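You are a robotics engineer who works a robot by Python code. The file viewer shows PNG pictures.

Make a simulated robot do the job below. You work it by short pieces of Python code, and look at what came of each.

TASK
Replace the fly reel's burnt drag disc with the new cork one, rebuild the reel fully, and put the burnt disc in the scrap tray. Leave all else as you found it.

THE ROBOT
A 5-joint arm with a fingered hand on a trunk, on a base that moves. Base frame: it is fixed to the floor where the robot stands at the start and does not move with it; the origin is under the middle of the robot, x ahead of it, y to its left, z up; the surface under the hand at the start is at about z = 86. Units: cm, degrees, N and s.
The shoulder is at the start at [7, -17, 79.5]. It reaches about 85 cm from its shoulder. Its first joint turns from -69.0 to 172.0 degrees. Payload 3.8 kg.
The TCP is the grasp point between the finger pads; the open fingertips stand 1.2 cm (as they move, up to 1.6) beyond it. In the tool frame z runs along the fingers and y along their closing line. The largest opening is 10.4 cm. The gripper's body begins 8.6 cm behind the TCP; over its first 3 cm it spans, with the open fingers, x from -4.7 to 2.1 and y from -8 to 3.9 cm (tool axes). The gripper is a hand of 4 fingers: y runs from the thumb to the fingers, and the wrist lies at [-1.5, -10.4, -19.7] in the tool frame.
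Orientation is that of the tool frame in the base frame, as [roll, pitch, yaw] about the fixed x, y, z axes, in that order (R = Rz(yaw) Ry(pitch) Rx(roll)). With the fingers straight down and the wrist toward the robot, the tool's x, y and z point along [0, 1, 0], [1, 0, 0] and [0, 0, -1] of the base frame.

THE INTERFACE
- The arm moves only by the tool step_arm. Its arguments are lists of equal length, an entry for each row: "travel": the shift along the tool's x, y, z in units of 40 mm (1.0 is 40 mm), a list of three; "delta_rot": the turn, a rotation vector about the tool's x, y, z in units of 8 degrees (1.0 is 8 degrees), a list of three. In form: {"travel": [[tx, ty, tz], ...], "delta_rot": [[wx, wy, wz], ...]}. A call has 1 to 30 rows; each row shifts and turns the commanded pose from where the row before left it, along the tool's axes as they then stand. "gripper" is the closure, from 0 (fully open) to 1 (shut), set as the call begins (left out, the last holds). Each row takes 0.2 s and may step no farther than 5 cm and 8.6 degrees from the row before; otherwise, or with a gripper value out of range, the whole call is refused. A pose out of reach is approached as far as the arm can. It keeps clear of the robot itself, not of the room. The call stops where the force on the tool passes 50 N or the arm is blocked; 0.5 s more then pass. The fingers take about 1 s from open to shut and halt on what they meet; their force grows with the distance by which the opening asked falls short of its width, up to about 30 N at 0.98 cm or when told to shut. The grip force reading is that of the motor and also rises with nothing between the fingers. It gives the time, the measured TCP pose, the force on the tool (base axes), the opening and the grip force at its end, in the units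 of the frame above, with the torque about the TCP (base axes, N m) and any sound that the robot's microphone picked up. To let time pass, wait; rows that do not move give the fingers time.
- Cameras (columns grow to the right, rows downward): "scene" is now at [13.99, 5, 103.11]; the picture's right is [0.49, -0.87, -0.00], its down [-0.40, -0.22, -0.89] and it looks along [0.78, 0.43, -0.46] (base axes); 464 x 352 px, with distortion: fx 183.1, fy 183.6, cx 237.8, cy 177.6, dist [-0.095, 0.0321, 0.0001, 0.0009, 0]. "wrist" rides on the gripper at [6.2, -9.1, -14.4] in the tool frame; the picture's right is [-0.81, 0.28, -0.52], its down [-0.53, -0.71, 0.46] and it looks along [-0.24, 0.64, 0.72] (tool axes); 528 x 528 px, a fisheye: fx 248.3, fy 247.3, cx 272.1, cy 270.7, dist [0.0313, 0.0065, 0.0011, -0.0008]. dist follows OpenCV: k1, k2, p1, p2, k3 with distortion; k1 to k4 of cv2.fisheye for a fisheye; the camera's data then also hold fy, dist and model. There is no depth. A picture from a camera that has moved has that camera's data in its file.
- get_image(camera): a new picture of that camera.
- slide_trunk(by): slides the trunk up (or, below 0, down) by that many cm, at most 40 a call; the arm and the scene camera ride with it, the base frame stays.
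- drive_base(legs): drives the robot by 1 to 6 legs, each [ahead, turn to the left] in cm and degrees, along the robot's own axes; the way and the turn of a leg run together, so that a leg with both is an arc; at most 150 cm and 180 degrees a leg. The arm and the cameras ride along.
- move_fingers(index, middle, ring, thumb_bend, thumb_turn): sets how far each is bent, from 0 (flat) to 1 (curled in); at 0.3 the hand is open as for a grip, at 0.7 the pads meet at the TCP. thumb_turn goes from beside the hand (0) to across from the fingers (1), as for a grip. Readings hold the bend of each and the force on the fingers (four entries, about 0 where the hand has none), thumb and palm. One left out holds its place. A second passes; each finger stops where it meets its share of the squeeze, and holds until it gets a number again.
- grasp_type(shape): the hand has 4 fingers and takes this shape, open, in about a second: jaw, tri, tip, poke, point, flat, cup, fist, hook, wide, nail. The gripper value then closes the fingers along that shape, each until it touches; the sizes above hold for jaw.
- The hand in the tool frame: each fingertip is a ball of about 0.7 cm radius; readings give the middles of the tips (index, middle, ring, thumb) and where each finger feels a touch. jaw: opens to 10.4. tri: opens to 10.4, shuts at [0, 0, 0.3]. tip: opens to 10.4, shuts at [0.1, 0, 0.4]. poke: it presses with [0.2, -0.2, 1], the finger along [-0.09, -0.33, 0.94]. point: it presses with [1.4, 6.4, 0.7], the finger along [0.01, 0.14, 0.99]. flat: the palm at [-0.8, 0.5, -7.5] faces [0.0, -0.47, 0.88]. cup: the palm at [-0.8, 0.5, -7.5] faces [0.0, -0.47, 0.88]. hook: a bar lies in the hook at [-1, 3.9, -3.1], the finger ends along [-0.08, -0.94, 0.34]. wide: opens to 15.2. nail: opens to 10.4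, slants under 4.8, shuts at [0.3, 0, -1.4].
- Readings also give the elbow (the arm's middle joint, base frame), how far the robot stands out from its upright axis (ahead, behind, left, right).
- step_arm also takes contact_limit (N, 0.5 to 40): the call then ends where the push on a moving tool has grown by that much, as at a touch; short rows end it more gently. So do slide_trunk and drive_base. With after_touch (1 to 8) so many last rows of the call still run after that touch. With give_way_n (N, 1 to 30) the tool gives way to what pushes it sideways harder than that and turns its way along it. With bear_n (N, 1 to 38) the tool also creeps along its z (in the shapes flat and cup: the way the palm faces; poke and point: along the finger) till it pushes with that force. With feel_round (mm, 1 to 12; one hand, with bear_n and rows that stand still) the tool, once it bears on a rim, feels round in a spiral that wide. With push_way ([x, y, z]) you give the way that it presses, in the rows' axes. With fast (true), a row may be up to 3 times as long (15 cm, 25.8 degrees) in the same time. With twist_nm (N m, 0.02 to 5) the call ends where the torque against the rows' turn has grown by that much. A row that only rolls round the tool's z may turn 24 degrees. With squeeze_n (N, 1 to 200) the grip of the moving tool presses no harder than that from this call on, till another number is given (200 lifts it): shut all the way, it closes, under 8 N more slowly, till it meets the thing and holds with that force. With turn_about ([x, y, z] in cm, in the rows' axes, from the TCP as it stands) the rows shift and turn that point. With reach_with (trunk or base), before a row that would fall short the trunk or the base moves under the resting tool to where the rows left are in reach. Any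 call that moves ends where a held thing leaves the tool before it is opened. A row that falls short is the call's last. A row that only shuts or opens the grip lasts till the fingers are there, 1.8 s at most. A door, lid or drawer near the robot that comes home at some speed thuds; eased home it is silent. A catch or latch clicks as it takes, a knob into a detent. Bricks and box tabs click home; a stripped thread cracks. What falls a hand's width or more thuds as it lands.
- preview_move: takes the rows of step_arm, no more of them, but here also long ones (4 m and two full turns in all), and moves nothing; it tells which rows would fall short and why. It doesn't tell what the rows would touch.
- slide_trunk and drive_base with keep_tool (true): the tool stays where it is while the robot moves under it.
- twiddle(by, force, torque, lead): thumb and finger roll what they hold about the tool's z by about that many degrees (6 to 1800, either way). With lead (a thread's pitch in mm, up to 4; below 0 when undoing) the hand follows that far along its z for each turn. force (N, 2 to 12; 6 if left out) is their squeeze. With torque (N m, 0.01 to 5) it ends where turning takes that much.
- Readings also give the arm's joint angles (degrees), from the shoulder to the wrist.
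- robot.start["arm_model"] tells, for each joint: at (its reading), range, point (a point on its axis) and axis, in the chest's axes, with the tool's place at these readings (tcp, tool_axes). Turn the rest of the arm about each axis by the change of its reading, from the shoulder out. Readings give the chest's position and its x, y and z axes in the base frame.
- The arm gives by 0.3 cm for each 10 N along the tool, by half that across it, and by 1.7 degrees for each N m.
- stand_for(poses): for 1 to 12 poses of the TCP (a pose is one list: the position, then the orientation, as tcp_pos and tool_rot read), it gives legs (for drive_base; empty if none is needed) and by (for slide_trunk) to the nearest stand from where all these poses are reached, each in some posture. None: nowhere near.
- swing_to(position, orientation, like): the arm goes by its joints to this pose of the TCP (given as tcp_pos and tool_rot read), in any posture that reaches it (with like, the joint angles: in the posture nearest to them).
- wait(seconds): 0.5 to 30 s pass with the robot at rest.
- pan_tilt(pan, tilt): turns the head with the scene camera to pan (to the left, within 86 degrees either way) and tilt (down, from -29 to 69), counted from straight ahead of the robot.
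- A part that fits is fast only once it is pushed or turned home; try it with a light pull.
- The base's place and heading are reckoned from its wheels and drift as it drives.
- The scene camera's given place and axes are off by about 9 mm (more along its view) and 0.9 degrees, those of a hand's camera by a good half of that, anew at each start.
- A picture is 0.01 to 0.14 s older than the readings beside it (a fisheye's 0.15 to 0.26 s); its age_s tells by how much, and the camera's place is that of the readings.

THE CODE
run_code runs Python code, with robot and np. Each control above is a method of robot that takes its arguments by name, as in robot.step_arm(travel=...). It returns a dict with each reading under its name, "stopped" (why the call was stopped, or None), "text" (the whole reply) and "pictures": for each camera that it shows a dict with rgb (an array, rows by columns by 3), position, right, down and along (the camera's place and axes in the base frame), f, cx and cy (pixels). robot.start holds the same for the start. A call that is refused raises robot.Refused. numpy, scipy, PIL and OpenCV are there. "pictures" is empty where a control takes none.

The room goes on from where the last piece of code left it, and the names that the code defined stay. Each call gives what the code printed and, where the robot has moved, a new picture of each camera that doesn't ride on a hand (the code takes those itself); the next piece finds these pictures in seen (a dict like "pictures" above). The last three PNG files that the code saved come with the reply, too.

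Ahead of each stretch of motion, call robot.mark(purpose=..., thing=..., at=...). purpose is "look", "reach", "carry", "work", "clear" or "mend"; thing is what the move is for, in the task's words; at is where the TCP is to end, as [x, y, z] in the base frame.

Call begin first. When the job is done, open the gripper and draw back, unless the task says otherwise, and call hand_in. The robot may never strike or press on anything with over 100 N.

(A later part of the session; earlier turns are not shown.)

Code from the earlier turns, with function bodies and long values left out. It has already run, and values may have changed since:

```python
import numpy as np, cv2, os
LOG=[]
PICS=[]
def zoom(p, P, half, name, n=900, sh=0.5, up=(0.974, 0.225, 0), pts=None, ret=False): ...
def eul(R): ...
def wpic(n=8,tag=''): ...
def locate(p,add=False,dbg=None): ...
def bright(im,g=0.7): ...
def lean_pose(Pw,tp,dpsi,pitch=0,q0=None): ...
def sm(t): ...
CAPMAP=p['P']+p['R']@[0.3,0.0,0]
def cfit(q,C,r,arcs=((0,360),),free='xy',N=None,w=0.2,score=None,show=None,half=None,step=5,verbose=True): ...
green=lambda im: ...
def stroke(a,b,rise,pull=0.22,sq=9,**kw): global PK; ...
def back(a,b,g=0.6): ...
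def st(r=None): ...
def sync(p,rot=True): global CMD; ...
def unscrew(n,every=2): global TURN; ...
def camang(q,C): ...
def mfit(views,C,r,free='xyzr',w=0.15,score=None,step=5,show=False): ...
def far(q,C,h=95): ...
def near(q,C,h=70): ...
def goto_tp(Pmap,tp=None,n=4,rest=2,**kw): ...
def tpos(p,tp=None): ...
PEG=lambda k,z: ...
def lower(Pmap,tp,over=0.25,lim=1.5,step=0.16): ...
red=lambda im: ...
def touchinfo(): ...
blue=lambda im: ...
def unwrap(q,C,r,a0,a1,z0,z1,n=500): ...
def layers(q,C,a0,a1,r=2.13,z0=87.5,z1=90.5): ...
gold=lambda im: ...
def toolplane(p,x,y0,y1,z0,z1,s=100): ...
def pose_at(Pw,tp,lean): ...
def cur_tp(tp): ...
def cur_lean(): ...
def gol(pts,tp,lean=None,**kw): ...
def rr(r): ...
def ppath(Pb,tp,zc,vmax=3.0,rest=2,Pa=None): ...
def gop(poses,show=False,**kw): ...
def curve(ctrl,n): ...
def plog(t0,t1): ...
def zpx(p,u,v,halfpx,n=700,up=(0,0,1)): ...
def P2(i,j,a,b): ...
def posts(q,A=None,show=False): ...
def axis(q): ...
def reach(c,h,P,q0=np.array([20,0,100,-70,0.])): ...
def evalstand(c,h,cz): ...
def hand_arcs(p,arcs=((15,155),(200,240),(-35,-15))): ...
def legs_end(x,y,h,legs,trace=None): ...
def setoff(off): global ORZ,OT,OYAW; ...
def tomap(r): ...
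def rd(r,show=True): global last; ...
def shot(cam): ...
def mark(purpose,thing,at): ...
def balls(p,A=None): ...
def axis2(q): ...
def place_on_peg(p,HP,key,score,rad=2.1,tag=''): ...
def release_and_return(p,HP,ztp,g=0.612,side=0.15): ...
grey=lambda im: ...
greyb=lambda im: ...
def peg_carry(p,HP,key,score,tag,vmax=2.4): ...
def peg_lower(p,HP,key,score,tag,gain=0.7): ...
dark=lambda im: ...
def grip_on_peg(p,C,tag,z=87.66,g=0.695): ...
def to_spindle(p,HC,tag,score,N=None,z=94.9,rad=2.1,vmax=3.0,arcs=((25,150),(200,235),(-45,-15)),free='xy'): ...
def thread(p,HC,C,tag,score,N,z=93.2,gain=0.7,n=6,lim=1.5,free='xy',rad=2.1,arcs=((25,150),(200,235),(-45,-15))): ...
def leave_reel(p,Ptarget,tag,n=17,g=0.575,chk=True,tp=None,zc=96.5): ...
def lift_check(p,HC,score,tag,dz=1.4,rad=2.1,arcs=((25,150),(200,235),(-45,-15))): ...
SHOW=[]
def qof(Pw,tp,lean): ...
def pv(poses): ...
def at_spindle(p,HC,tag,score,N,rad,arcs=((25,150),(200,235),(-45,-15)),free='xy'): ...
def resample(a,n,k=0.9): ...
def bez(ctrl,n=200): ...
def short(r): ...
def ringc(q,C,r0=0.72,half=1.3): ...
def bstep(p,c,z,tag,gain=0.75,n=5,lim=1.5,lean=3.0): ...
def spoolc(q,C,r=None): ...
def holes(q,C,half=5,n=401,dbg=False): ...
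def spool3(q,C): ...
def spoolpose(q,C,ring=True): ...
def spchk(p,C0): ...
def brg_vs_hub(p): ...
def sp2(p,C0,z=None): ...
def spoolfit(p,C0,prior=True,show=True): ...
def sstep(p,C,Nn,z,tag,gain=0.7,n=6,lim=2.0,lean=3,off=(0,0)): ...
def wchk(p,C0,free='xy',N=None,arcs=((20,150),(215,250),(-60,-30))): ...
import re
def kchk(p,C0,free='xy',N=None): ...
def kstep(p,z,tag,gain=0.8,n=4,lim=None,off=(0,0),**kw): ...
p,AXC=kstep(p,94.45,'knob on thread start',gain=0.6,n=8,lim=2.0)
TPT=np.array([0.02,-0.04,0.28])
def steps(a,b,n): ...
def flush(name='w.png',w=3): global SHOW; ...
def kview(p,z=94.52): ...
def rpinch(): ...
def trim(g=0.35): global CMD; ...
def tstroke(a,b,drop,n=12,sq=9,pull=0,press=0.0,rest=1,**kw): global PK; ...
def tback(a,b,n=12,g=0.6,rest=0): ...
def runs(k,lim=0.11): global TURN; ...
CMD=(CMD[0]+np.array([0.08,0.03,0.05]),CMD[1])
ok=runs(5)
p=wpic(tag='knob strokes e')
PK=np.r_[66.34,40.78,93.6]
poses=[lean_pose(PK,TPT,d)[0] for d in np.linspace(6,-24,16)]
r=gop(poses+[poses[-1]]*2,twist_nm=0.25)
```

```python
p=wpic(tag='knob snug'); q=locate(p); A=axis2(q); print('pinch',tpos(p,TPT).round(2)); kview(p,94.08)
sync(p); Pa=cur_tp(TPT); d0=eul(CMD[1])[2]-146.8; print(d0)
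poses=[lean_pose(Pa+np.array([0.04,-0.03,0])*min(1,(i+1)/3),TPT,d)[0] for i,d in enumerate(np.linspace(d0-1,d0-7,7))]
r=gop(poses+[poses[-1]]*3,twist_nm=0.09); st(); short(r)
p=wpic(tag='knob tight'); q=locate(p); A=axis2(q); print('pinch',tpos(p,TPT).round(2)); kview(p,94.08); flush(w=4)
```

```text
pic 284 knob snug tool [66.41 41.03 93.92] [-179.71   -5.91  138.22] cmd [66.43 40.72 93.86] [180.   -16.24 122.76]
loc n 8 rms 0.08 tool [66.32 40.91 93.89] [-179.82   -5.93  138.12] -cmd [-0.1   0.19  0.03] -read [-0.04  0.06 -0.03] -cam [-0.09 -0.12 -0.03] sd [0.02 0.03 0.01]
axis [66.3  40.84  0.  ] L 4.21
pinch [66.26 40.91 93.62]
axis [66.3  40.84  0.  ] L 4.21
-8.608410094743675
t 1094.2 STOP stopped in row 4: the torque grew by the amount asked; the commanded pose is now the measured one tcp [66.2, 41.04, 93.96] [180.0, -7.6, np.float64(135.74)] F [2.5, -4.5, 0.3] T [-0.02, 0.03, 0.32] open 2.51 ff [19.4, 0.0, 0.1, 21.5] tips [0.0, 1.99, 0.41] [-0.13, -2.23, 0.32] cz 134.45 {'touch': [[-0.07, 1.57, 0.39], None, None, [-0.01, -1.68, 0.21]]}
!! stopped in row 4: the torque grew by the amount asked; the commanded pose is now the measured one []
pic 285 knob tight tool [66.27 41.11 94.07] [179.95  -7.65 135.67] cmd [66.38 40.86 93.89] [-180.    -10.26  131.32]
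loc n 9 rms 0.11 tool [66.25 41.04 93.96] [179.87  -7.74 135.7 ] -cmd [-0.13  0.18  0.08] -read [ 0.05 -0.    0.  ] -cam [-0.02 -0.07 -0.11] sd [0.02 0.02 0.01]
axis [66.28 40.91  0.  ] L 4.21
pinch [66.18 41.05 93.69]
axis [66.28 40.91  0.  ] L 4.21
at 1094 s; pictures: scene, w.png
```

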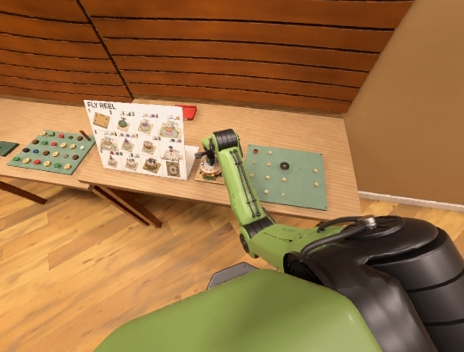

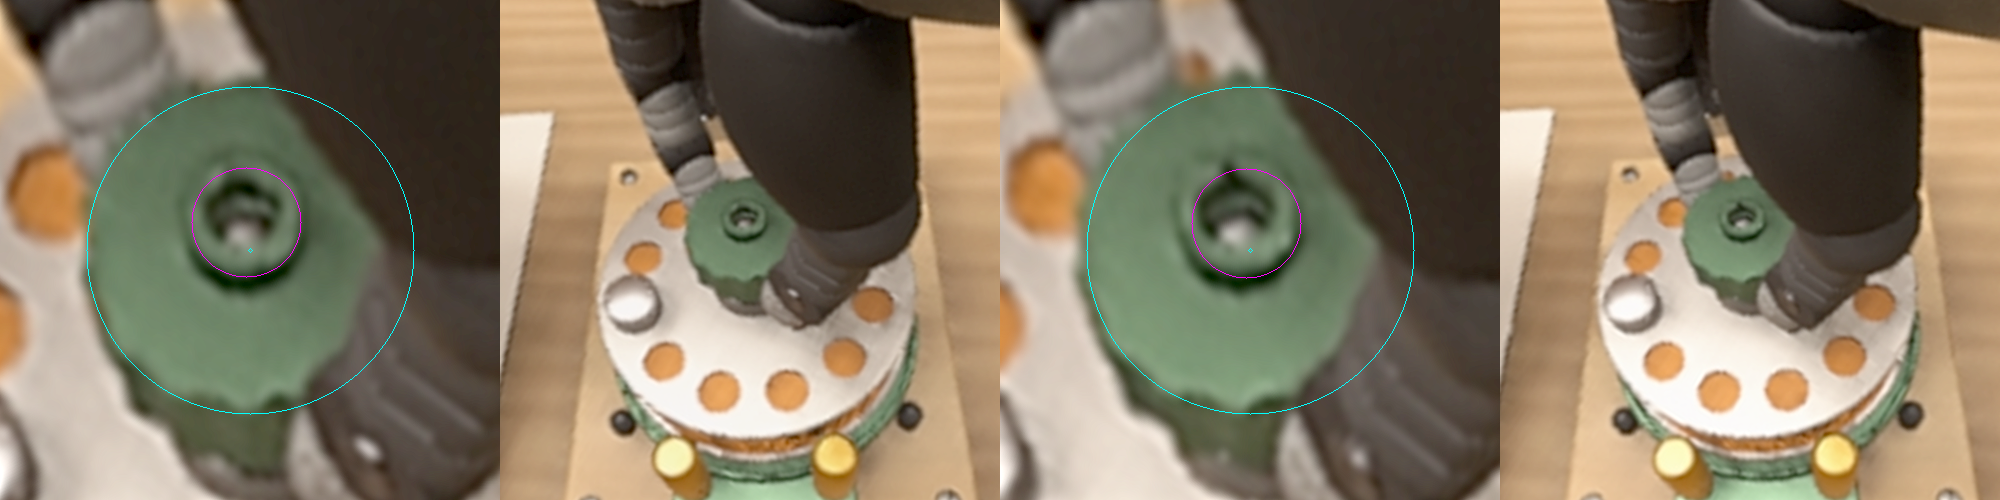

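```python
SHOW.clear()
mark('clear','drag knob',np.r_[AXC[:2],96])
sync(p); Pa=cur_tp(TPT); d0=eul(CMD[1])[2]-146.8
r=gop([lean_pose(Pa+np.array([0.1,-0.18,-0.05])*f,TPT,d0+4*f)[0] for f in (0.5,1,1)]); st()
r=gop([CMD]*2,gripper=0.55); st()
pc=wpic(tag='knob released'); qc=locate(pc); AXC=axis2(qc); kview(pc,94.08)
mark('reach','red cap',np.r_[CAPMAP[:2],86.9])
sync(pc); l0=-eul(CMD[1])[1]; T0=np.zeros(3)
Pa=cur_tp(T0); Pm=np.r_[Pa[:2],95.6]; Pb=np.r_[CAPMAP[:2],90.6]; d=(Pb-Pm)*[1,1,0]
a=np.vstack([np.linspace(Pa,Pm,20),bez([Pm,Pm+[0,0,1.2],Pm+0.2*d+[0,0,1.2],Pm+0.8*d+[0,0,-1],Pb+[0,0,1.5],Pb])])
pts=resample(a,15)+[Pb]*2; ls=list(np.linspace(l0,0,15))+[0]*2
print([(round(float(np.linalg.norm((P-AXC)[:2])),1),round(float(P[2]),1)) for P in pts],min(qof(P,T0,l)[3] for P,l in zip(pts,ls)))
r=gol(pts,T0,lean=ls); rr(r)
if not short(r):
    r=rd(robot.grasp_type(shape='nail'),False); rr(r)
p=wpic(tag='over cap'); q=locate(p)
SHOW.append(bright(zoom(q,np.r_[CAPMAP[:2],87.5],4,None,500,ret=True)[0])); flush()
```

```text
t 1095.0  tcp [66.32, 40.92, 93.98] [-179.9, -4.8, np.float64(139.64)] F [2.1, -1.2, 0.8] T [-0.04, -0.04, 0.28] open 2.58 ff [19.0, 0.0, 0.0, 19.0] tips [0.0, 1.99, 0.41] [0.15, -2.24, 0.26] cz 134.45 {'touch': [[-0.09, 1.57, 0.39], None, None, [0.26, -1.61, 0.29]]}
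t 1096.5  tcp [66.41, 40.97, 93.85] [-179.9, -4.8, np.float64(139.34)] F [-0.5, -0.6, 0.4] T [0.0, 0.01, -0.01] open 4.71 ff [0.0, 0.0, 0.0, 0.1] tips [0.0, 3.02, 0.35] [0.1, -3.22, 0.29] cz 134.43 {'mean force': [0.68, -0.73, 0.17]}
pic 286 knob released tool [66.44 41.   93.73] [-179.92   -4.86  139.38] cmd [66.34 40.87 93.92] [180.    -4.61 139.86]
loc n 8 rms 0.07 tool [66.38 40.82 93.82] [-179.98   -4.83  139.4 ] -cmd [ 0.05 -0.05 -0.1 ] -read [-0.03 -0.15 -0.03] -cam [-0.06 -0.18  0.09] sd [0.02 0.02 0.01]
axis [66.33 40.79  0.  ] L 4.19
axis [66.33 40.79  0.  ] L 4.19
[(0.1, 94.3), (0.1, 95.2), (0.8, 96.2), (2.6, 96.3), (4.6, 96.1), (6.9, 95.9), (9.2, 95.5), (11.6, 95.0), (13.9, 94.4), (16.0, 93.8), (18.0, 93.1), (19.6, 92.4), (20.8, 91.7), (21.5, 91.0), (21.6, 90.6), (21.6, 90.6), (21.6, 90.6)] -83.26862990830091
1100.0 [82.57, 26.41, 90.61] [0.0, 0.2, -0.3] [0.0, -0.21, -0.22] [-0.02, 0.0, -0.01] op 4.71 gf 0.1 [0.0, 0.0, 0.0, 0.0, 0.0, 0.1] [0.0, 3.02, 0.35] [0.1, -3.22, 0.29] None [0.52, 0.93, 0.95, 0.51, 1.0]
1100.9 [82.57, 26.4, 90.61] [-0.1, 0.2, 0.5] None [-0.01, -0.01, -0.02] op 10.41 gf 0.1 [0.0, 0.0, 0.0, 0.0, 0.0, 0.0] [0.07, 5.83, 0.1] [-0.1, -5.89, 0.2] None [0.3, 0.93, 0.95, 0.3, 0.97]
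pic 287 over cap tool [82.49 26.51 90.67] [-179.85    0.03  109.73] cmd [82.62 26.57 90.6 ] [180.    -0.   109.84]
loc n 4 rms 0.17 tool [82.6  26.44 90.62] [-179.98   -0.05  109.73] -cmd [-0.02 -0.13  0.02] -read [0.03 0.04 0.01] -cam [ 0.11 -0.07 -0.05] sd [0.03 0.04 0.03]
at 1101 s; pictures: scene, w.png
```

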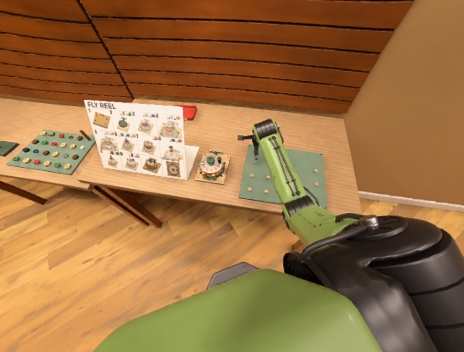

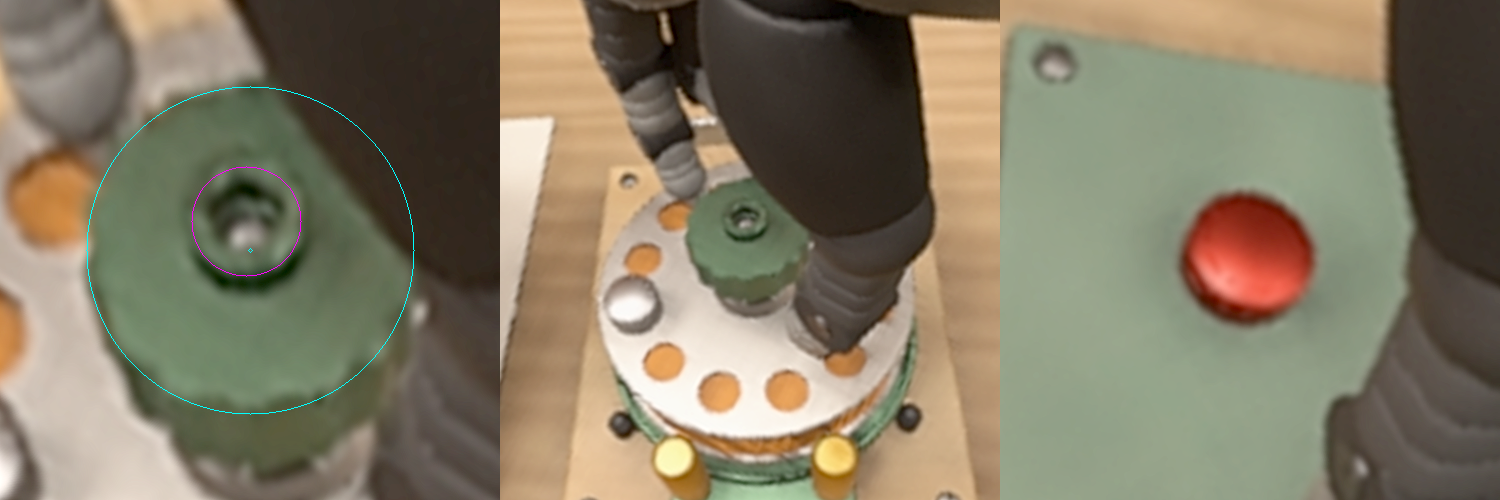

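```python
SHOW.clear()
C0=np.r_[CAPMAP[:2],87.7]
vs=[(PICS[k]['q'],far(PICS[k]['q'],C0,90)[1]) for k in (287,241,260,227)]
CC,cr=mfit(vs,C0,1.03,score=red,w=0.3,show=True,step=6)
for k in (23,24,25,13):
    P_=PICS[k]; SHOW.append(bright(zoom(P_['q'],tpos(P_,[0.1,0,-0.8]),2.5,None,500,ret=True)[0]))
flush(w=4)
```

```text
mfit [82.5  26.54 87.74] r 1.002 inl 110/120 rms 0.026
at 1101 s; pictures: w.png
```

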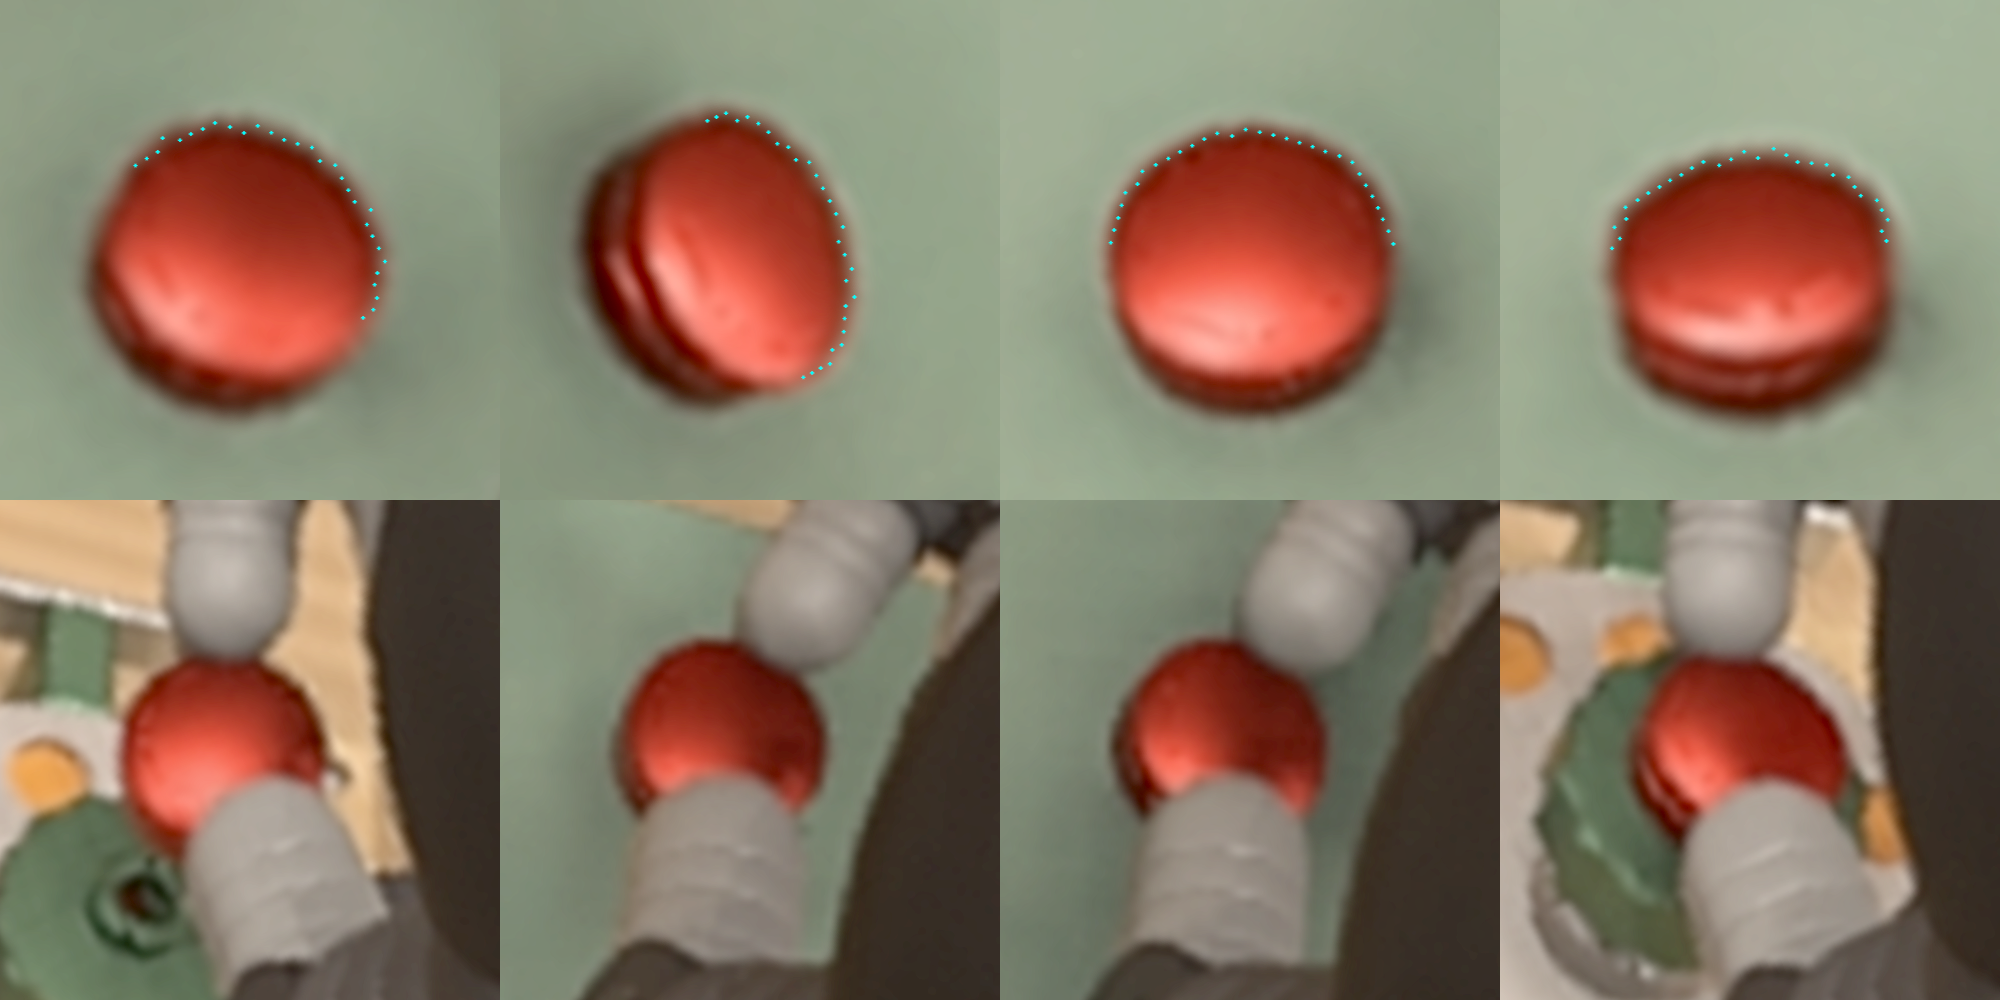

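```python
TC=np.array([0.12,-0.04,-0.98]); CC=np.r_[CC[:2],87.72]
sync(p); Pa=cur_tp(TC); Pb=np.r_[(Pa+0.9*(CC-Pa))[:2],87.74]
pts=[Pa-[0,0,0.05],Pa-[0,0,0.25]]+curve([Pa-[0,0,0.25],np.r_[Pb[:2],Pa[2]-1],Pb],7)+[Pb]*2
r=gol(pts,TC,lean=0,gripper=0.75,squeeze_n=8); rr(r); short(r)
p=wpic(tag='at cap 2'); q=locate(p)
def cchk(p,C0,free='xy',N=None):
    C,r_,N=cfit(p['q'],C0,1.0,arcs=hand_arcs(p,((25,75),(-110,-25))),free=free,score=red,w=0.25,show=True,half=2.8,N=N,step=5); print('in tool',(p['R'].T@(C-p['P'])).round(2)); return C,N
C,N=cchk(p,CC); flush()
```

```text
1103.2 [82.56, 26.56, 87.0] [-0.3, 0.4, 0.1] [-0.19, 0.01, -0.06] [-0.01, 0.0, -0.02] op 2.55 gf 0.0 [0.1, 0.0, 0.0, 0.0, 0.0, 0.1] [0.11, 2.02, -1.34] [0.29, -2.05, -1.49] None [0.71, 0.93, 0.95, 0.5, 1.0]
pic 288 at cap 2 tool [82.58 26.6  86.92] [-179.79    0.06  111.23] cmd [82.58 26.44 86.76] [180.   0. 111.]
loc n 3 rms 0.11 tool [82.55 26.46 86.86] [-179.9     0.08  111.14] -cmd [-0.03  0.02  0.1 ] -read [-0.01 -0.1  -0.14] -cam [-0.03 -0.14 -0.06] sd [0.03 0.03 0.02]
circle [82.57 26.54 87.72] r 1.000 tilt [0. 0.] inl 25/27 rms 0.019
in tool [ 0.06  0.05 -0.86]
at 1103 s; pictures: scene, w.png
```

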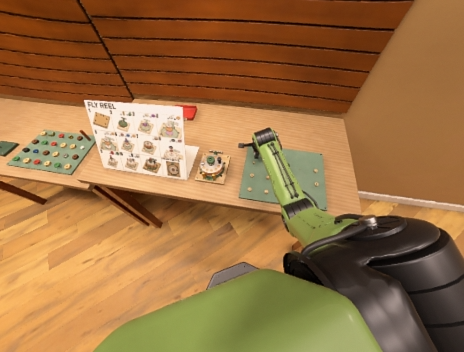

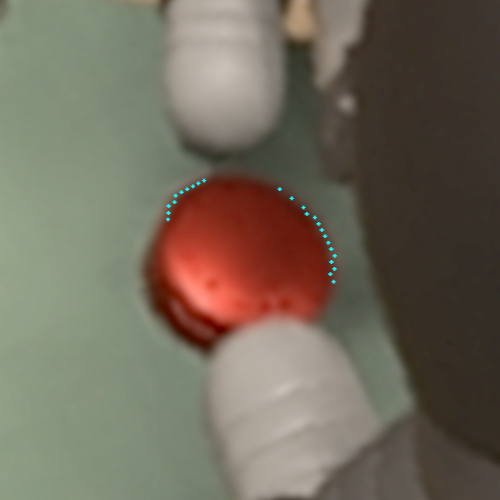

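```python
sync(p); Pa=cur_tp(TC); Pb=Pa-0.07*CMD[1][:,0]+0.06*CMD[1][:,1]+[0,0,-0.14]
r=gol([Pa+(Pb-Pa)*f for f in (0.7,1,1,1,1,1)],TC,lean=0,gripper=0.89,squeeze_n=4); rr(r); short(r)
p=wpic(tag='cap pinched 3'); q=locate(p); C,N=cchk(p,CC); flush()
```

```text
1104.6 [82.49, 26.59, 86.88] [-0.6, 0.0, 1.1] [-0.04, 0.14, 0.59] [0.0, 0.0, -0.03] op 1.67 gf 4.0 [3.7, 0.1, 0.0, 0.1, 4.0, 0.0] [0.29, 1.41, -1.36] [0.32, -1.7, -1.52] [[0.0, 0.99, -0.8], None, None, [-0.04, -1.17, -0.75]] [0.73, 0.97, 0.99, 0.5, 1.0]
pic 289 cap pinched 3 tool [82.42 26.51 86.84] [179.51  -0.01 111.18] cmd [82.63 26.42 86.72] [-180.      0.    110.94]
loc n 3 rms 0.06 tool [82.6  26.36 86.82] [179.43  -0.   111.13] -cmd [-0.03 -0.06  0.1 ] -read [ 0.11 -0.23 -0.06] -cam [ 0.17 -0.14 -0.03] sd [0.03 0.03 0.02]
circle [82.47 26.44 87.72] r 1.000 tilt [0. 0.] inl 25/27 rms 0.020
in tool [ 0.12 -0.09 -0.91]
at 1105 s; pictures: scene, w.png
```

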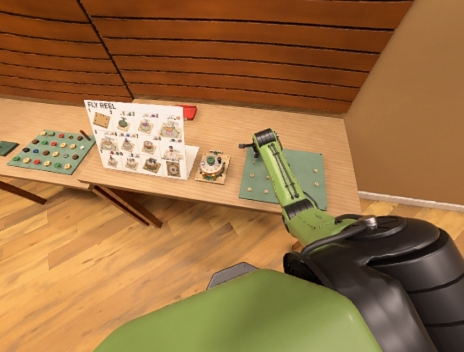

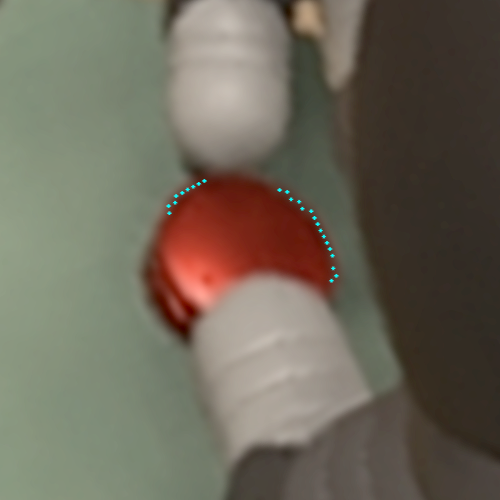

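```python
mark('carry','red cap',np.r_[AXC[:2],93.9])
sync(p); Pa=cur_tp(TC); Pb=Pa+[0,0,1.6]
r=gol(curve([Pa,Pb],4)+[Pb]*2,TC,lean=0); rr(r); short(r)
p=wpic(tag='cap lifted 2'); q=locate(p); C,N=cchk(p,tpos(p,[0.12,-0.09,-0.91])); flush()
```

```text
1106.0 [82.67, 26.55, 88.36] [-0.6, 0.8, -0.3] [0.04, 0.05, -0.06] [-0.01, 0.01, -0.01] op 1.67 gf 3.4 [3.3, 0.0, 0.0, 0.1, 3.2, 0.0] [0.29, 1.41, -1.36] [0.23, -1.73, -1.47] [[0.02, 0.92, -0.81], None, None, [-0.03, -1.08, -0.8]] [0.73, 0.98, 0.99, 0.5, 1.0]
pic 290 cap lifted 2 tool [82.54 26.58 88.26] [-179.92   -0.25  110.16] cmd [82.59 26.36 88.41] [180.   -0.  110.3]
loc n 3 rms 0.06 tool [82.66 26.43 88.25] [-179.98   -0.26  110.17] -cmd [ 0.07  0.07 -0.16] -read [-0.01 -0.12 -0.11] -cam [ 0.11 -0.15 -0.  ] sd [0.03 0.04 0.03]
circle [82.52 26.5  89.17] r 1.000 tilt [0. 0.] inl 27/27 rms 0.022
in tool [ 0.12 -0.1  -0.91]
at 1106 s; pictures: scene, w.png
```

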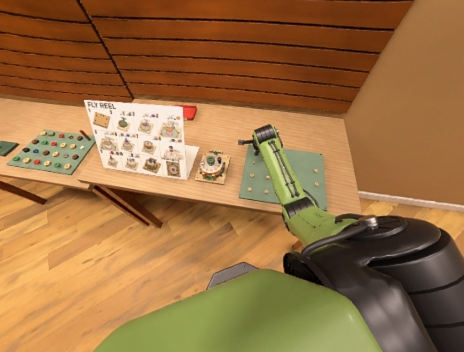

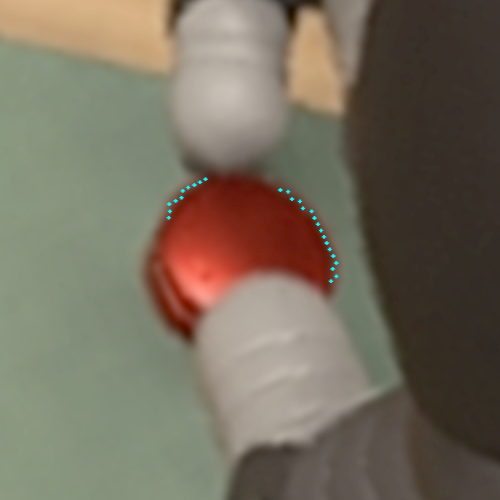

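```python
HCp=np.array([0.12,-0.09,-0.91])
sync(p); Pa=cur_tp(HCp); Pb=np.r_[AXC[:2],95.65]; d=(Pb-Pa)*[1,1,0]
a=bez([Pa,Pa+[0,0,2.5],Pa+0.2*d+[0,0,5.5],Pa+0.8*d+[0,0,8.0],Pb+[0,0,1.0],Pb])
pts=resample(a,15)+[Pb]*2
print([(round(float(np.linalg.norm((P-AXC)[:2])),1),round(float(P[2]),1)) for P in pts],min(qof(P,HCp,0)[3] for P in pts))
r=gol(pts,HCp,lean=0); rr(r); short(r)
p=wpic(tag='cap over knob'); q=locate(p); AXC=axis2(q)
C,N=cchk(p,tpos(p,HCp)); print('err',(C-AXC).round(2))
Ck,_,_=cfit(q,np.r_[AXC[:2],94.08],1.644,arcs=hand_arcs(p,((45,150),)),free='xy',score=green,w=0.3,show=True,half=3.5,step=3); flush()
```

```text
[(21.5, 89.6), (21.1, 90.4), (20.2, 91.4), (18.8, 92.3), (17.0, 93.2), (15.0, 94.0), (12.8, 94.6), (10.5, 95.2), (8.3, 95.7), (6.2, 96.0), (4.2, 96.2), (2.5, 96.3), (1.1, 96.2), (0.2, 96.0), (0.0, 95.7), (0.0, 95.7), (0.0, 95.7)] -81.94203672354601
1109.5 [66.49, 40.93, 94.72] [-0.2, -0.1, 0.1] [-0.27, 0.13, -0.42] [-0.05, 0.03, 0.01] op 1.67 gf 3.3 [3.2, 0.1, 0.0, 0.0, 3.1, 0.0] [0.29, 1.41, -1.36] [0.23, -1.73, -1.47] [[-0.02, 1.01, -0.75], None, None, [0.02, -1.03, -0.81]] [0.73, 0.98, 0.99, 0.5, 1.0]
pic 291 cap over knob tool [66.52 41.09 94.69] [-179.79   -0.2   146.63] cmd [66.48 40.8  94.74] [180.     0.   146.77]
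loc n 8 rms 0.10 tool [66.54 40.88 94.68] [-179.82   -0.13  146.64] -cmd [ 0.06  0.08 -0.06] -read [ 0.05 -0.05 -0.04] -cam [ 0.02 -0.21 -0.01] sd [0.02 0.02 0.01]
axis [66.32 40.79  0.  ] L 4.22
circle [66.36 40.86 95.59] r 1.000 tilt [0. 0.] inl 22/27 rms 0.021
in tool [ 0.14 -0.12 -0.91]
err [ 0.05  0.07 95.59]
circle [66.39 40.81 94.08] r 1.644 tilt [0. 0.] inl 29/36 rms 0.025
at 1110 s; pictures: scene, w.png
```

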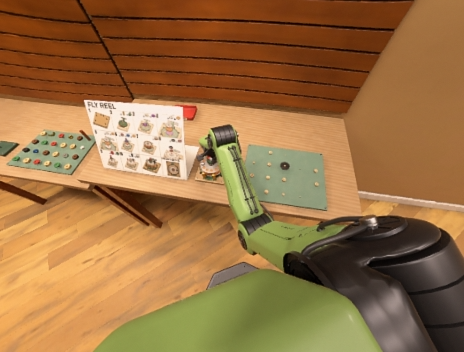

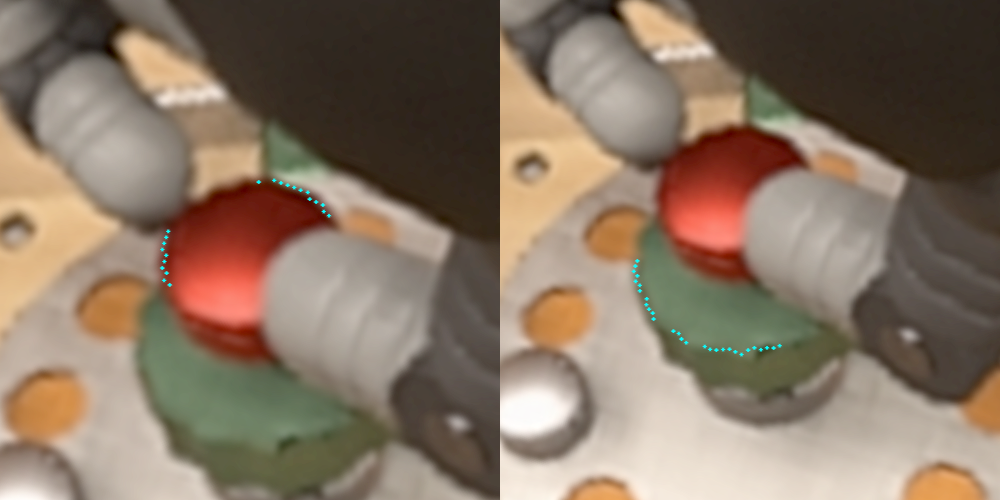

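```python
AXC=np.array([66.35,40.80,0])
sync(p); Pa=cur_tp(HCp); xy=Pa[:2]-0.8*np.array([0.03,0.08])
pts=curve([Pa,np.r_[xy,Pa[2]-0.05],np.r_[xy,94.75]],7)
r=gol(pts+[pts[-1]]*2,HCp,lean=0,squeeze_n=7,contact_limit=2.5); rr(r); short(r); print([l for l in r['text'].split('\n') if 'sound' in l or 'click' in l])
p=wpic(tag='cap on collar'); q=locate(p); A=axis2(q)
C,N=cchk(p,tpos(p,HCp)); print('err',(C-A).round(2)); flush()
```

```text
1111.6 [66.45, 40.79, 94.1] [0.8, -0.5, 0.7] None [0.02, 0.02, -0.02] op 1.66 gf 3.5 [3.6, 0.0, 0.0, 0.0, 3.1, 0.1] [0.29, 1.41, -1.36] [0.23, -1.73, -1.47] [[0.01, 0.95, -0.72], None, None, [-0.04, -1.08, -0.85]] [0.73, 0.98, 0.99, 0.5, 1.0]
!! stopped in row 8: the force on the tool changed by as much as was asked; the commanded pose now lies on the row's line, as far along as the tool got []
[]
pic 292 cap on collar tool [66.51 40.82 93.93] [-179.95    0.16  146.76] cmd [66.52 40.82 93.84] [-180.      0.    146.57]
loc n 8 rms 0.08 tool [66.53 40.85 94.  ] [179.92   0.13 146.79] -cmd [0.01 0.03 0.16] -read [ 0.08  0.06 -0.1 ] -cam [0.02 0.02 0.08] sd [0.02 0.02 0.01]
axis [66.31 40.78  0.  ] L 4.18
circle [66.34 40.82 94.91] r 1.000 tilt [0. 0.] inl 24/27 rms 0.024
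in tool [ 0.14 -0.12 -0.91]
err [ 0.03  0.04 94.91]
at 1112 s; pictures: scene, w.png
```

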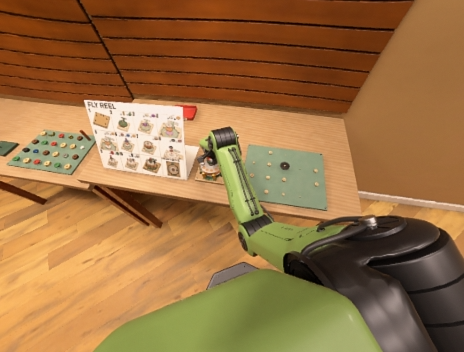

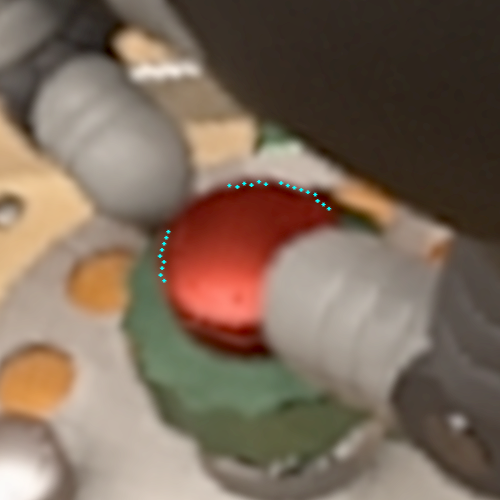

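```python
SHOW.clear()
for k in (2,3,8,292):
    P_=PICS[k]; qq=P_['q']; A_=axis2(qq)
    try: Cs=spoolc(qq,np.r_[A_[:2],91.16],3.603)
    except Exception as e: Cs=A_
    c,_,_=cfit(qq,np.r_[Cs[:2],94.85],1.0,arcs=hand_arcs(P_,((25,75),(-110,-25))),free='z',score=red,w=0.3,step=5)
    c2,_,_=cfit(qq,np.r_[Cs[:2],94.1],1.644,arcs=hand_arcs(P_,((45,150),)),free='z',score=green,w=0.3,step=3)
    SHOW.append(bright(zoom(qq,np.r_[Cs[:2],94.4],2.5,None,500,ret=True)[0]))
flush(w=4)
print([ (l['time'],[x for x in l['text'].split('\n') if re.search('sound|click|thud|crack|pop',x)]) for l in LOG if re.search('sound|click|thud|crack|pop',l['text'])])
```

```text
axis [66.48 40.87  0.  ] L 4.19
spool [66.52 40.8 ] 91.16 r 3.603 n 8 rms 0.004 [-167.1 -137.3 -107.    12.9   42.9   73.5  132.6  162.9]
circle [66.52 40.8  94.91] r 1.000 tilt [0. 0.] inl 17/27 rms 0.025
circle [66.52 40.8  94.07] r 1.644 tilt [0. 0.] inl 24/35 rms 0.027
axis [66.47 40.89  0.  ] L 4.16
spool [66.52 40.81] 91.16 r 3.603 n 6 rms 0.011 [-167.1 -136.9   42.7   73.4  132.8  162.9]
circle [66.52 40.81 94.98] r 1.000 tilt [0. 0.] inl 23/27 rms 0.020
circle [66.52 40.81 94.05] r 1.644 tilt [0. 0.] inl 26/36 rms 0.022
axis [66.47 40.9   0.  ] L 4.16
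spool [66.53 40.81] 91.16 r 3.603 n 5 rms 0.009 [-166.8   42.5   73.1  132.8  163. ]
circle [66.53 40.81 95.  ] r 1.000 tilt [0. 0.] inl 23/27 rms 0.027
circle [66.53 40.81 93.98] r 1.644 tilt [0. 0.] inl 26/35 rms 0.025
axis [66.31 40.78  0.  ] L 4.18
spool [66.34 40.82] 91.16 r 3.603 n 5 rms 0.008 [-152.5 -122.4   88.   147.1  177.3]
circle [66.34 40.82 94.92] r 1.000 tilt [0. 0.] inl 25/27 rms 0.025
circle [66.34 40.82 94.12] r 1.644 tilt [0. 0.] inl 24/36 rms 0.029
[(81.9, ['heard: pop'])]
at 1112 s; pictures: w.png
```

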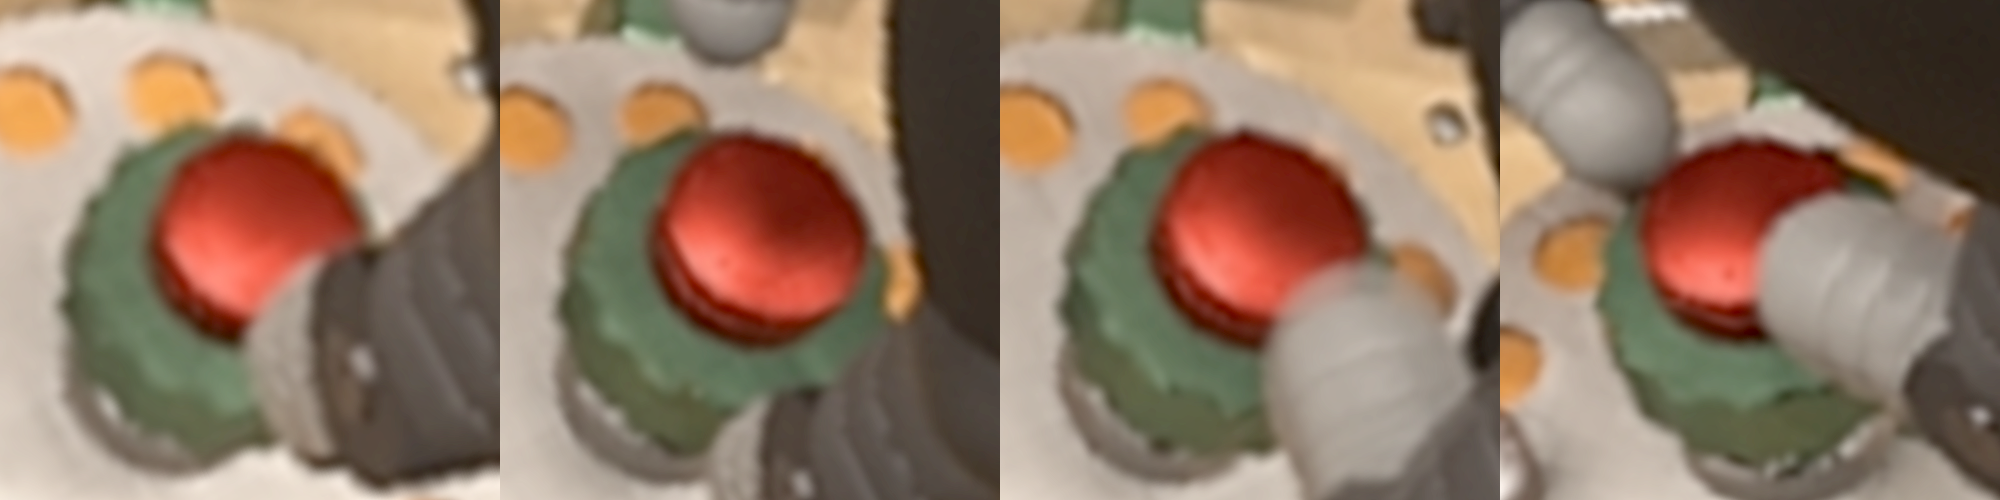

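```python
mark('work','red cap',np.r_[AXC[:2],93.7])
sync(p); Pa=cur_tp(HCp)
pts=[Pa+[-0.01,-0.02,-z] for z in (0.08,0.16,0.24,0.32,0.38,0.38,0.38)]
r=gol(pts,HCp,lean=0,contact_limit=8); rr(r); short(r); print([l for l in r['text'].split('\n') if 'heard' in l])
p=wpic(tag='cap pressed'); q=locate(p); A=axis2(q)
c,_,_=cfit(q,np.r_[66.34,40.82,94.9],1.0,arcs=hand_arcs(p,((25,75),(-110,-25))),free='z',score=red,w=0.3,step=5,show=True,half=2.8); flush()
```

```text
1113.1 [66.47, 40.75, 94.1] [-0.7, -0.6, 6.2] [-0.09, -1.68, 6.92] [-0.01, 0.03, -0.04] op 1.61 gf 6.8 [8.4, 0.0, 0.1, 0.0, 9.1, 0.1] [0.29, 1.41, -1.36] [0.27, -1.74, -1.51] [[0.11, 0.86, -0.79], None, None, [0.04, -1.14, -0.8]] [0.73, 1.0, 1.0, 0.5, 1.0]
[]
pic 293 cap pressed tool [66.56 40.82 94.08] [179.61   0.1  146.73] cmd [66.52 40.83 93.62] [180.     0.   146.55]
loc n 8 rms 0.08 tool [66.54 40.8  94.01] [179.6    0.24 146.75] -cmd [ 0.02 -0.02  0.38] -read [ 0.07  0.05 -0.09] -cam [-0.02 -0.02 -0.07] sd [0.02 0.02 0.01]
axis [66.32 40.78  0.  ] L 4.18
circle [66.34 40.82 94.88] r 1.000 tilt [0. 0.] inl 22/27 rms 0.022
at 1113 s; pictures: scene, w.png
```

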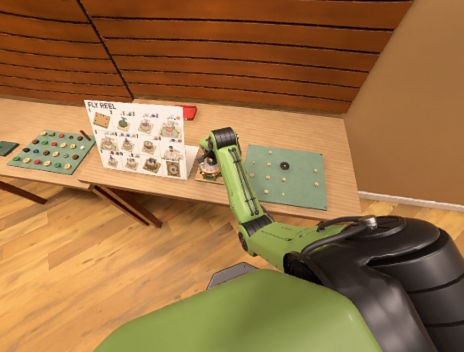

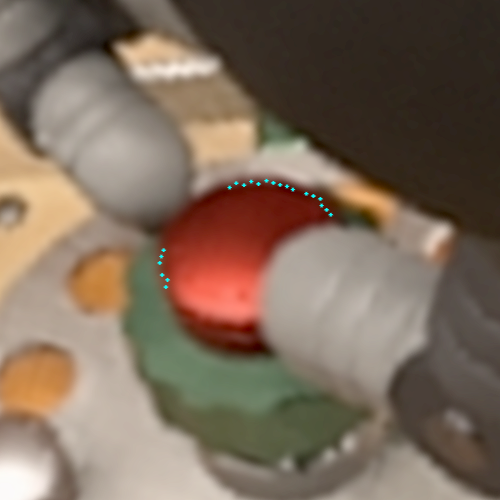

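```python
Pa=cur_tp(HCp)
pts=[Pa+[0,-0.01,-z] for z in (0.05,0.12,0.2,0.28,0.36,0.36,0.36)]
r=gol(pts,HCp,lean=0,squeeze_n=14,gripper=0.91,contact_limit=9); rr(r); short(r); print([l for l in r['text'].split('\n') if 'heard' in l])
p=wpic(tag='cap pressed 2'); q=locate(p); A=axis2(q)
c,_,_=cfit(q,np.r_[66.34,40.82,94.9],1.0,arcs=hand_arcs(p,((25,75),(-110,-25))),free='z',score=red,w=0.3,step=5,show=True,half=2.8); flush()
```

```text
1114.7 [66.52, 40.79, 93.9] [0.2, -4.6, 11.4] [0.13, -3.83, 11.27] [0.05, 0.02, -0.01] op 1.62 gf 14.2 [13.9, 0.0, 0.0, 0.0, 16.8, 0.0] [0.4, 1.51, -1.38] [0.27, -1.74, -1.51] [[0.2, 1.05, -0.77], None, None, [0.1, -1.07, -0.78]] [0.73, 1.0, 1.0, 0.5, 1.0]
['heard: snap']
pic 294 cap pressed 2 tool [66.5  40.92 94.04] [179.55   0.02 146.52] cmd [66.52 40.82 93.26] [-180.      0.    146.48]
loc n 8 rms 0.07 tool [66.59 40.79 94.  ] [179.46   0.12 146.52] -cmd [ 0.07 -0.02  0.74] -read [0.07 0.   0.1 ] -cam [ 0.09 -0.13 -0.04] sd [0.02 0.02 0.01]
axis [66.31 40.8   0.  ] L 4.19
circle [66.34 40.82 94.92] r 1.000 tilt [0. 0.] inl 25/27 rms 0.020
at 1115 s; pictures: scene, w.png
```

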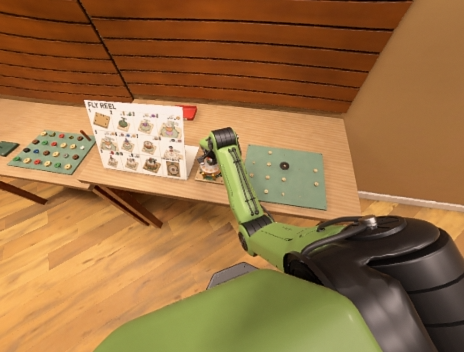

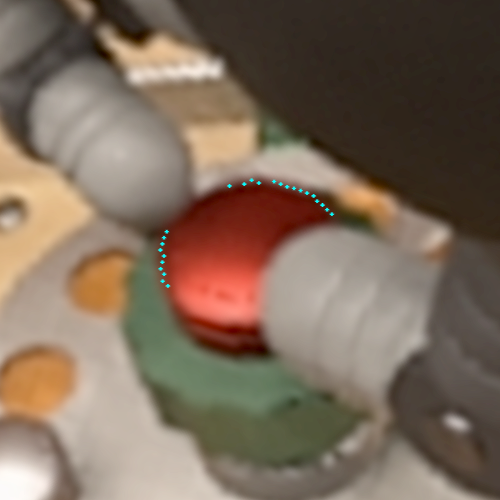

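```python
for i,q_ in enumerate(PICS):
    t=q_.get('tag','')
    if 150<i<229 and ('pinch' in t or 'lifted' in t or 'burnt' in t):
        r=q_['r']; print(i,t,r['time'],'P',q_.get('P',np.zeros(3)).round(2),'op',r['opening'],'ff',[r['finger forces'][k] for k in (0,4)],[x for x in (r.get('touch') or []) if x])
print(PEG('p22',87.83))
for k in (260,287,227):
    SHOW.append(bright(zoom(PICS[k]['q'],PEG('p22',88),4,None,500,ret=True)[0]))
flush()
```

```text
151 nail pinch cork 557.6 P [66.31 40.79 88.82] op 3.19 ff [23.9, 1.5] [[0.01, 2.29, -0.97], [0.11, -1.7, -1.18]]
162 plate lifted 579.5 P [66.66 40.73 94.11] op 2.95 ff [6.3, 0.5] [[0.06, 2.12, -0.81], [-0.08, -1.68, -0.64]]
171 cork pinched 613.7 P [66.82 40.77 88.49] op 3.18 ff [0.0, 0.0] []
172 cork pinched 2 618.4 P [66.6  40.61 88.49] op 3.18 ff [0.0, 0.0] []
174 cork lifted 623.0 P [66.52 40.58 94.12] op 3.07 ff [1.0, 0.1] [[0.1, 2.08, -0.77]]
180 steel pinched 638.8 P [66.6  40.72 88.34] op 3.23 ff [7.6, 1.7] [[-0.01, 1.96, -0.82], [0.18, -1.87, -0.94]]
182 steel lifted 643.4 P [66.64 40.63 94.18] op 3.18 ff [1.4, 0.2] [[0.12, 1.87, -0.69], [-0.21, -1.83, -0.87]]
186 above burnt 656.6 P [66.82 40.85 88.68] op 4.46 ff [0.1, 0.0] []
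187 at burnt 657.9 P [66.78 40.77 88.04] op 4.04 ff [0.1, 0.0] []
188 burnt pinched 659.7 P [66.75 40.72 87.97] op 3.63 ff [2.5, 2.4] [[-0.24, 2.12, -0.84], [0.22, -2.13, -0.75]]
189 burnt lifting 661.6 P [66.77 40.7  88.96] op 3.64 ff [2.9, 2.8] [[-0.21, 2.15, -0.82], [0.12, -1.99, -0.8]]
190 burnt regrip 664.0 P [66.74 40.69 88.09] op 4.03 ff [0.0, 0.1] []
191 burnt pinched 665.8 P [66.62 40.74 88.09] op 3.48 ff [2.6, 2.5] [[-0.27, 2.08, -0.74], [-0.14, -1.92, -0.88]]
192 burnt lifting 667.5 P [66.67 40.69 88.99] op 3.48 ff [2.6, 2.7] [[-0.23, 2.03, -0.84], [-0.17, -2.02, -0.82]]
193 burnt lifted 670.4 P [66.64 40.72 94.24] op 3.48 ff [2.5, 2.5] [[-0.31, 2.1, -0.78], [-0.18, -1.99, -0.79]]
194 burnt at pin 674.7 P [79.   11.42 88.37] op 3.48 ff [2.4, 2.5] [[-0.3, 2.08, -0.77], [-0.22, -1.89, -0.81]]
195 burnt at pin 675.8 P [79.34 11.59 87.86] op 3.48 ff [2.5, 2.6] [[-0.3, 2.16, -0.82], [-0.24, -2.04, -0.78]]
196 burnt on peg 677.4 P [79.18 11.61 87.5 ] op 2.98 ff [0.0, 3.6] [[-0.05, -1.92, -0.71]]
199 new cork pinched 683.1 P [72.51 10.22 86.96] op 3.68 ff [3.1, 2.2] [[-0.01, 2.08, -0.93], [0.34, -2.12, -1.36]]
200 new cork lifted 684.4 P [72.6  10.27 88.32] op 3.63 ff [2.5, 2.3] [[-0.04, 2.06, -0.79], [0.32, -2.04, -1.44]]
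207 steel pinched 700.9 P [71.08 16.83 87.11] op 3.54 ff [3.1, 3.4] [[-0.33, 2.01, -0.77], [0.09, -1.99, -0.89]]
208 steel lifted 702.2 P [71.11 16.75 88.49] op 3.54 ff [2.9, 3.5] [[-0.33, 1.99, -0.8], [0.06, -2.04, -0.85]]
216 cork pinched 718.3 P [69.58 23.48 87.15] op 3.56 ff [3.6, 3.7] [[-0.06, 2.03, -0.86], [0.15, -2.1, -1.01]]
217 cork lifted 719.8 P [69.55 23.49 88.67] op 3.58 ff [3.1, 3.8] [[-0.16, 2.03, -0.79], [0.04, -2.04, -0.98]]
226 plate pinched 737.3 P [77.67 18.34 87.08] op 3.68 ff [3.0, 3.2] [[-0.18, 2.12, -0.84], [-0.16, -1.99, -0.9]]
227 plate lifted 738.8 P [77.7  18.29 88.42] op 3.66 ff [2.7, 2.7] [[-0.31, 2.06, -0.86], [-0.12, -1.99, -0.81]]
[79.16 11.88 87.83]
at 1115 s; pictures: w.png
```

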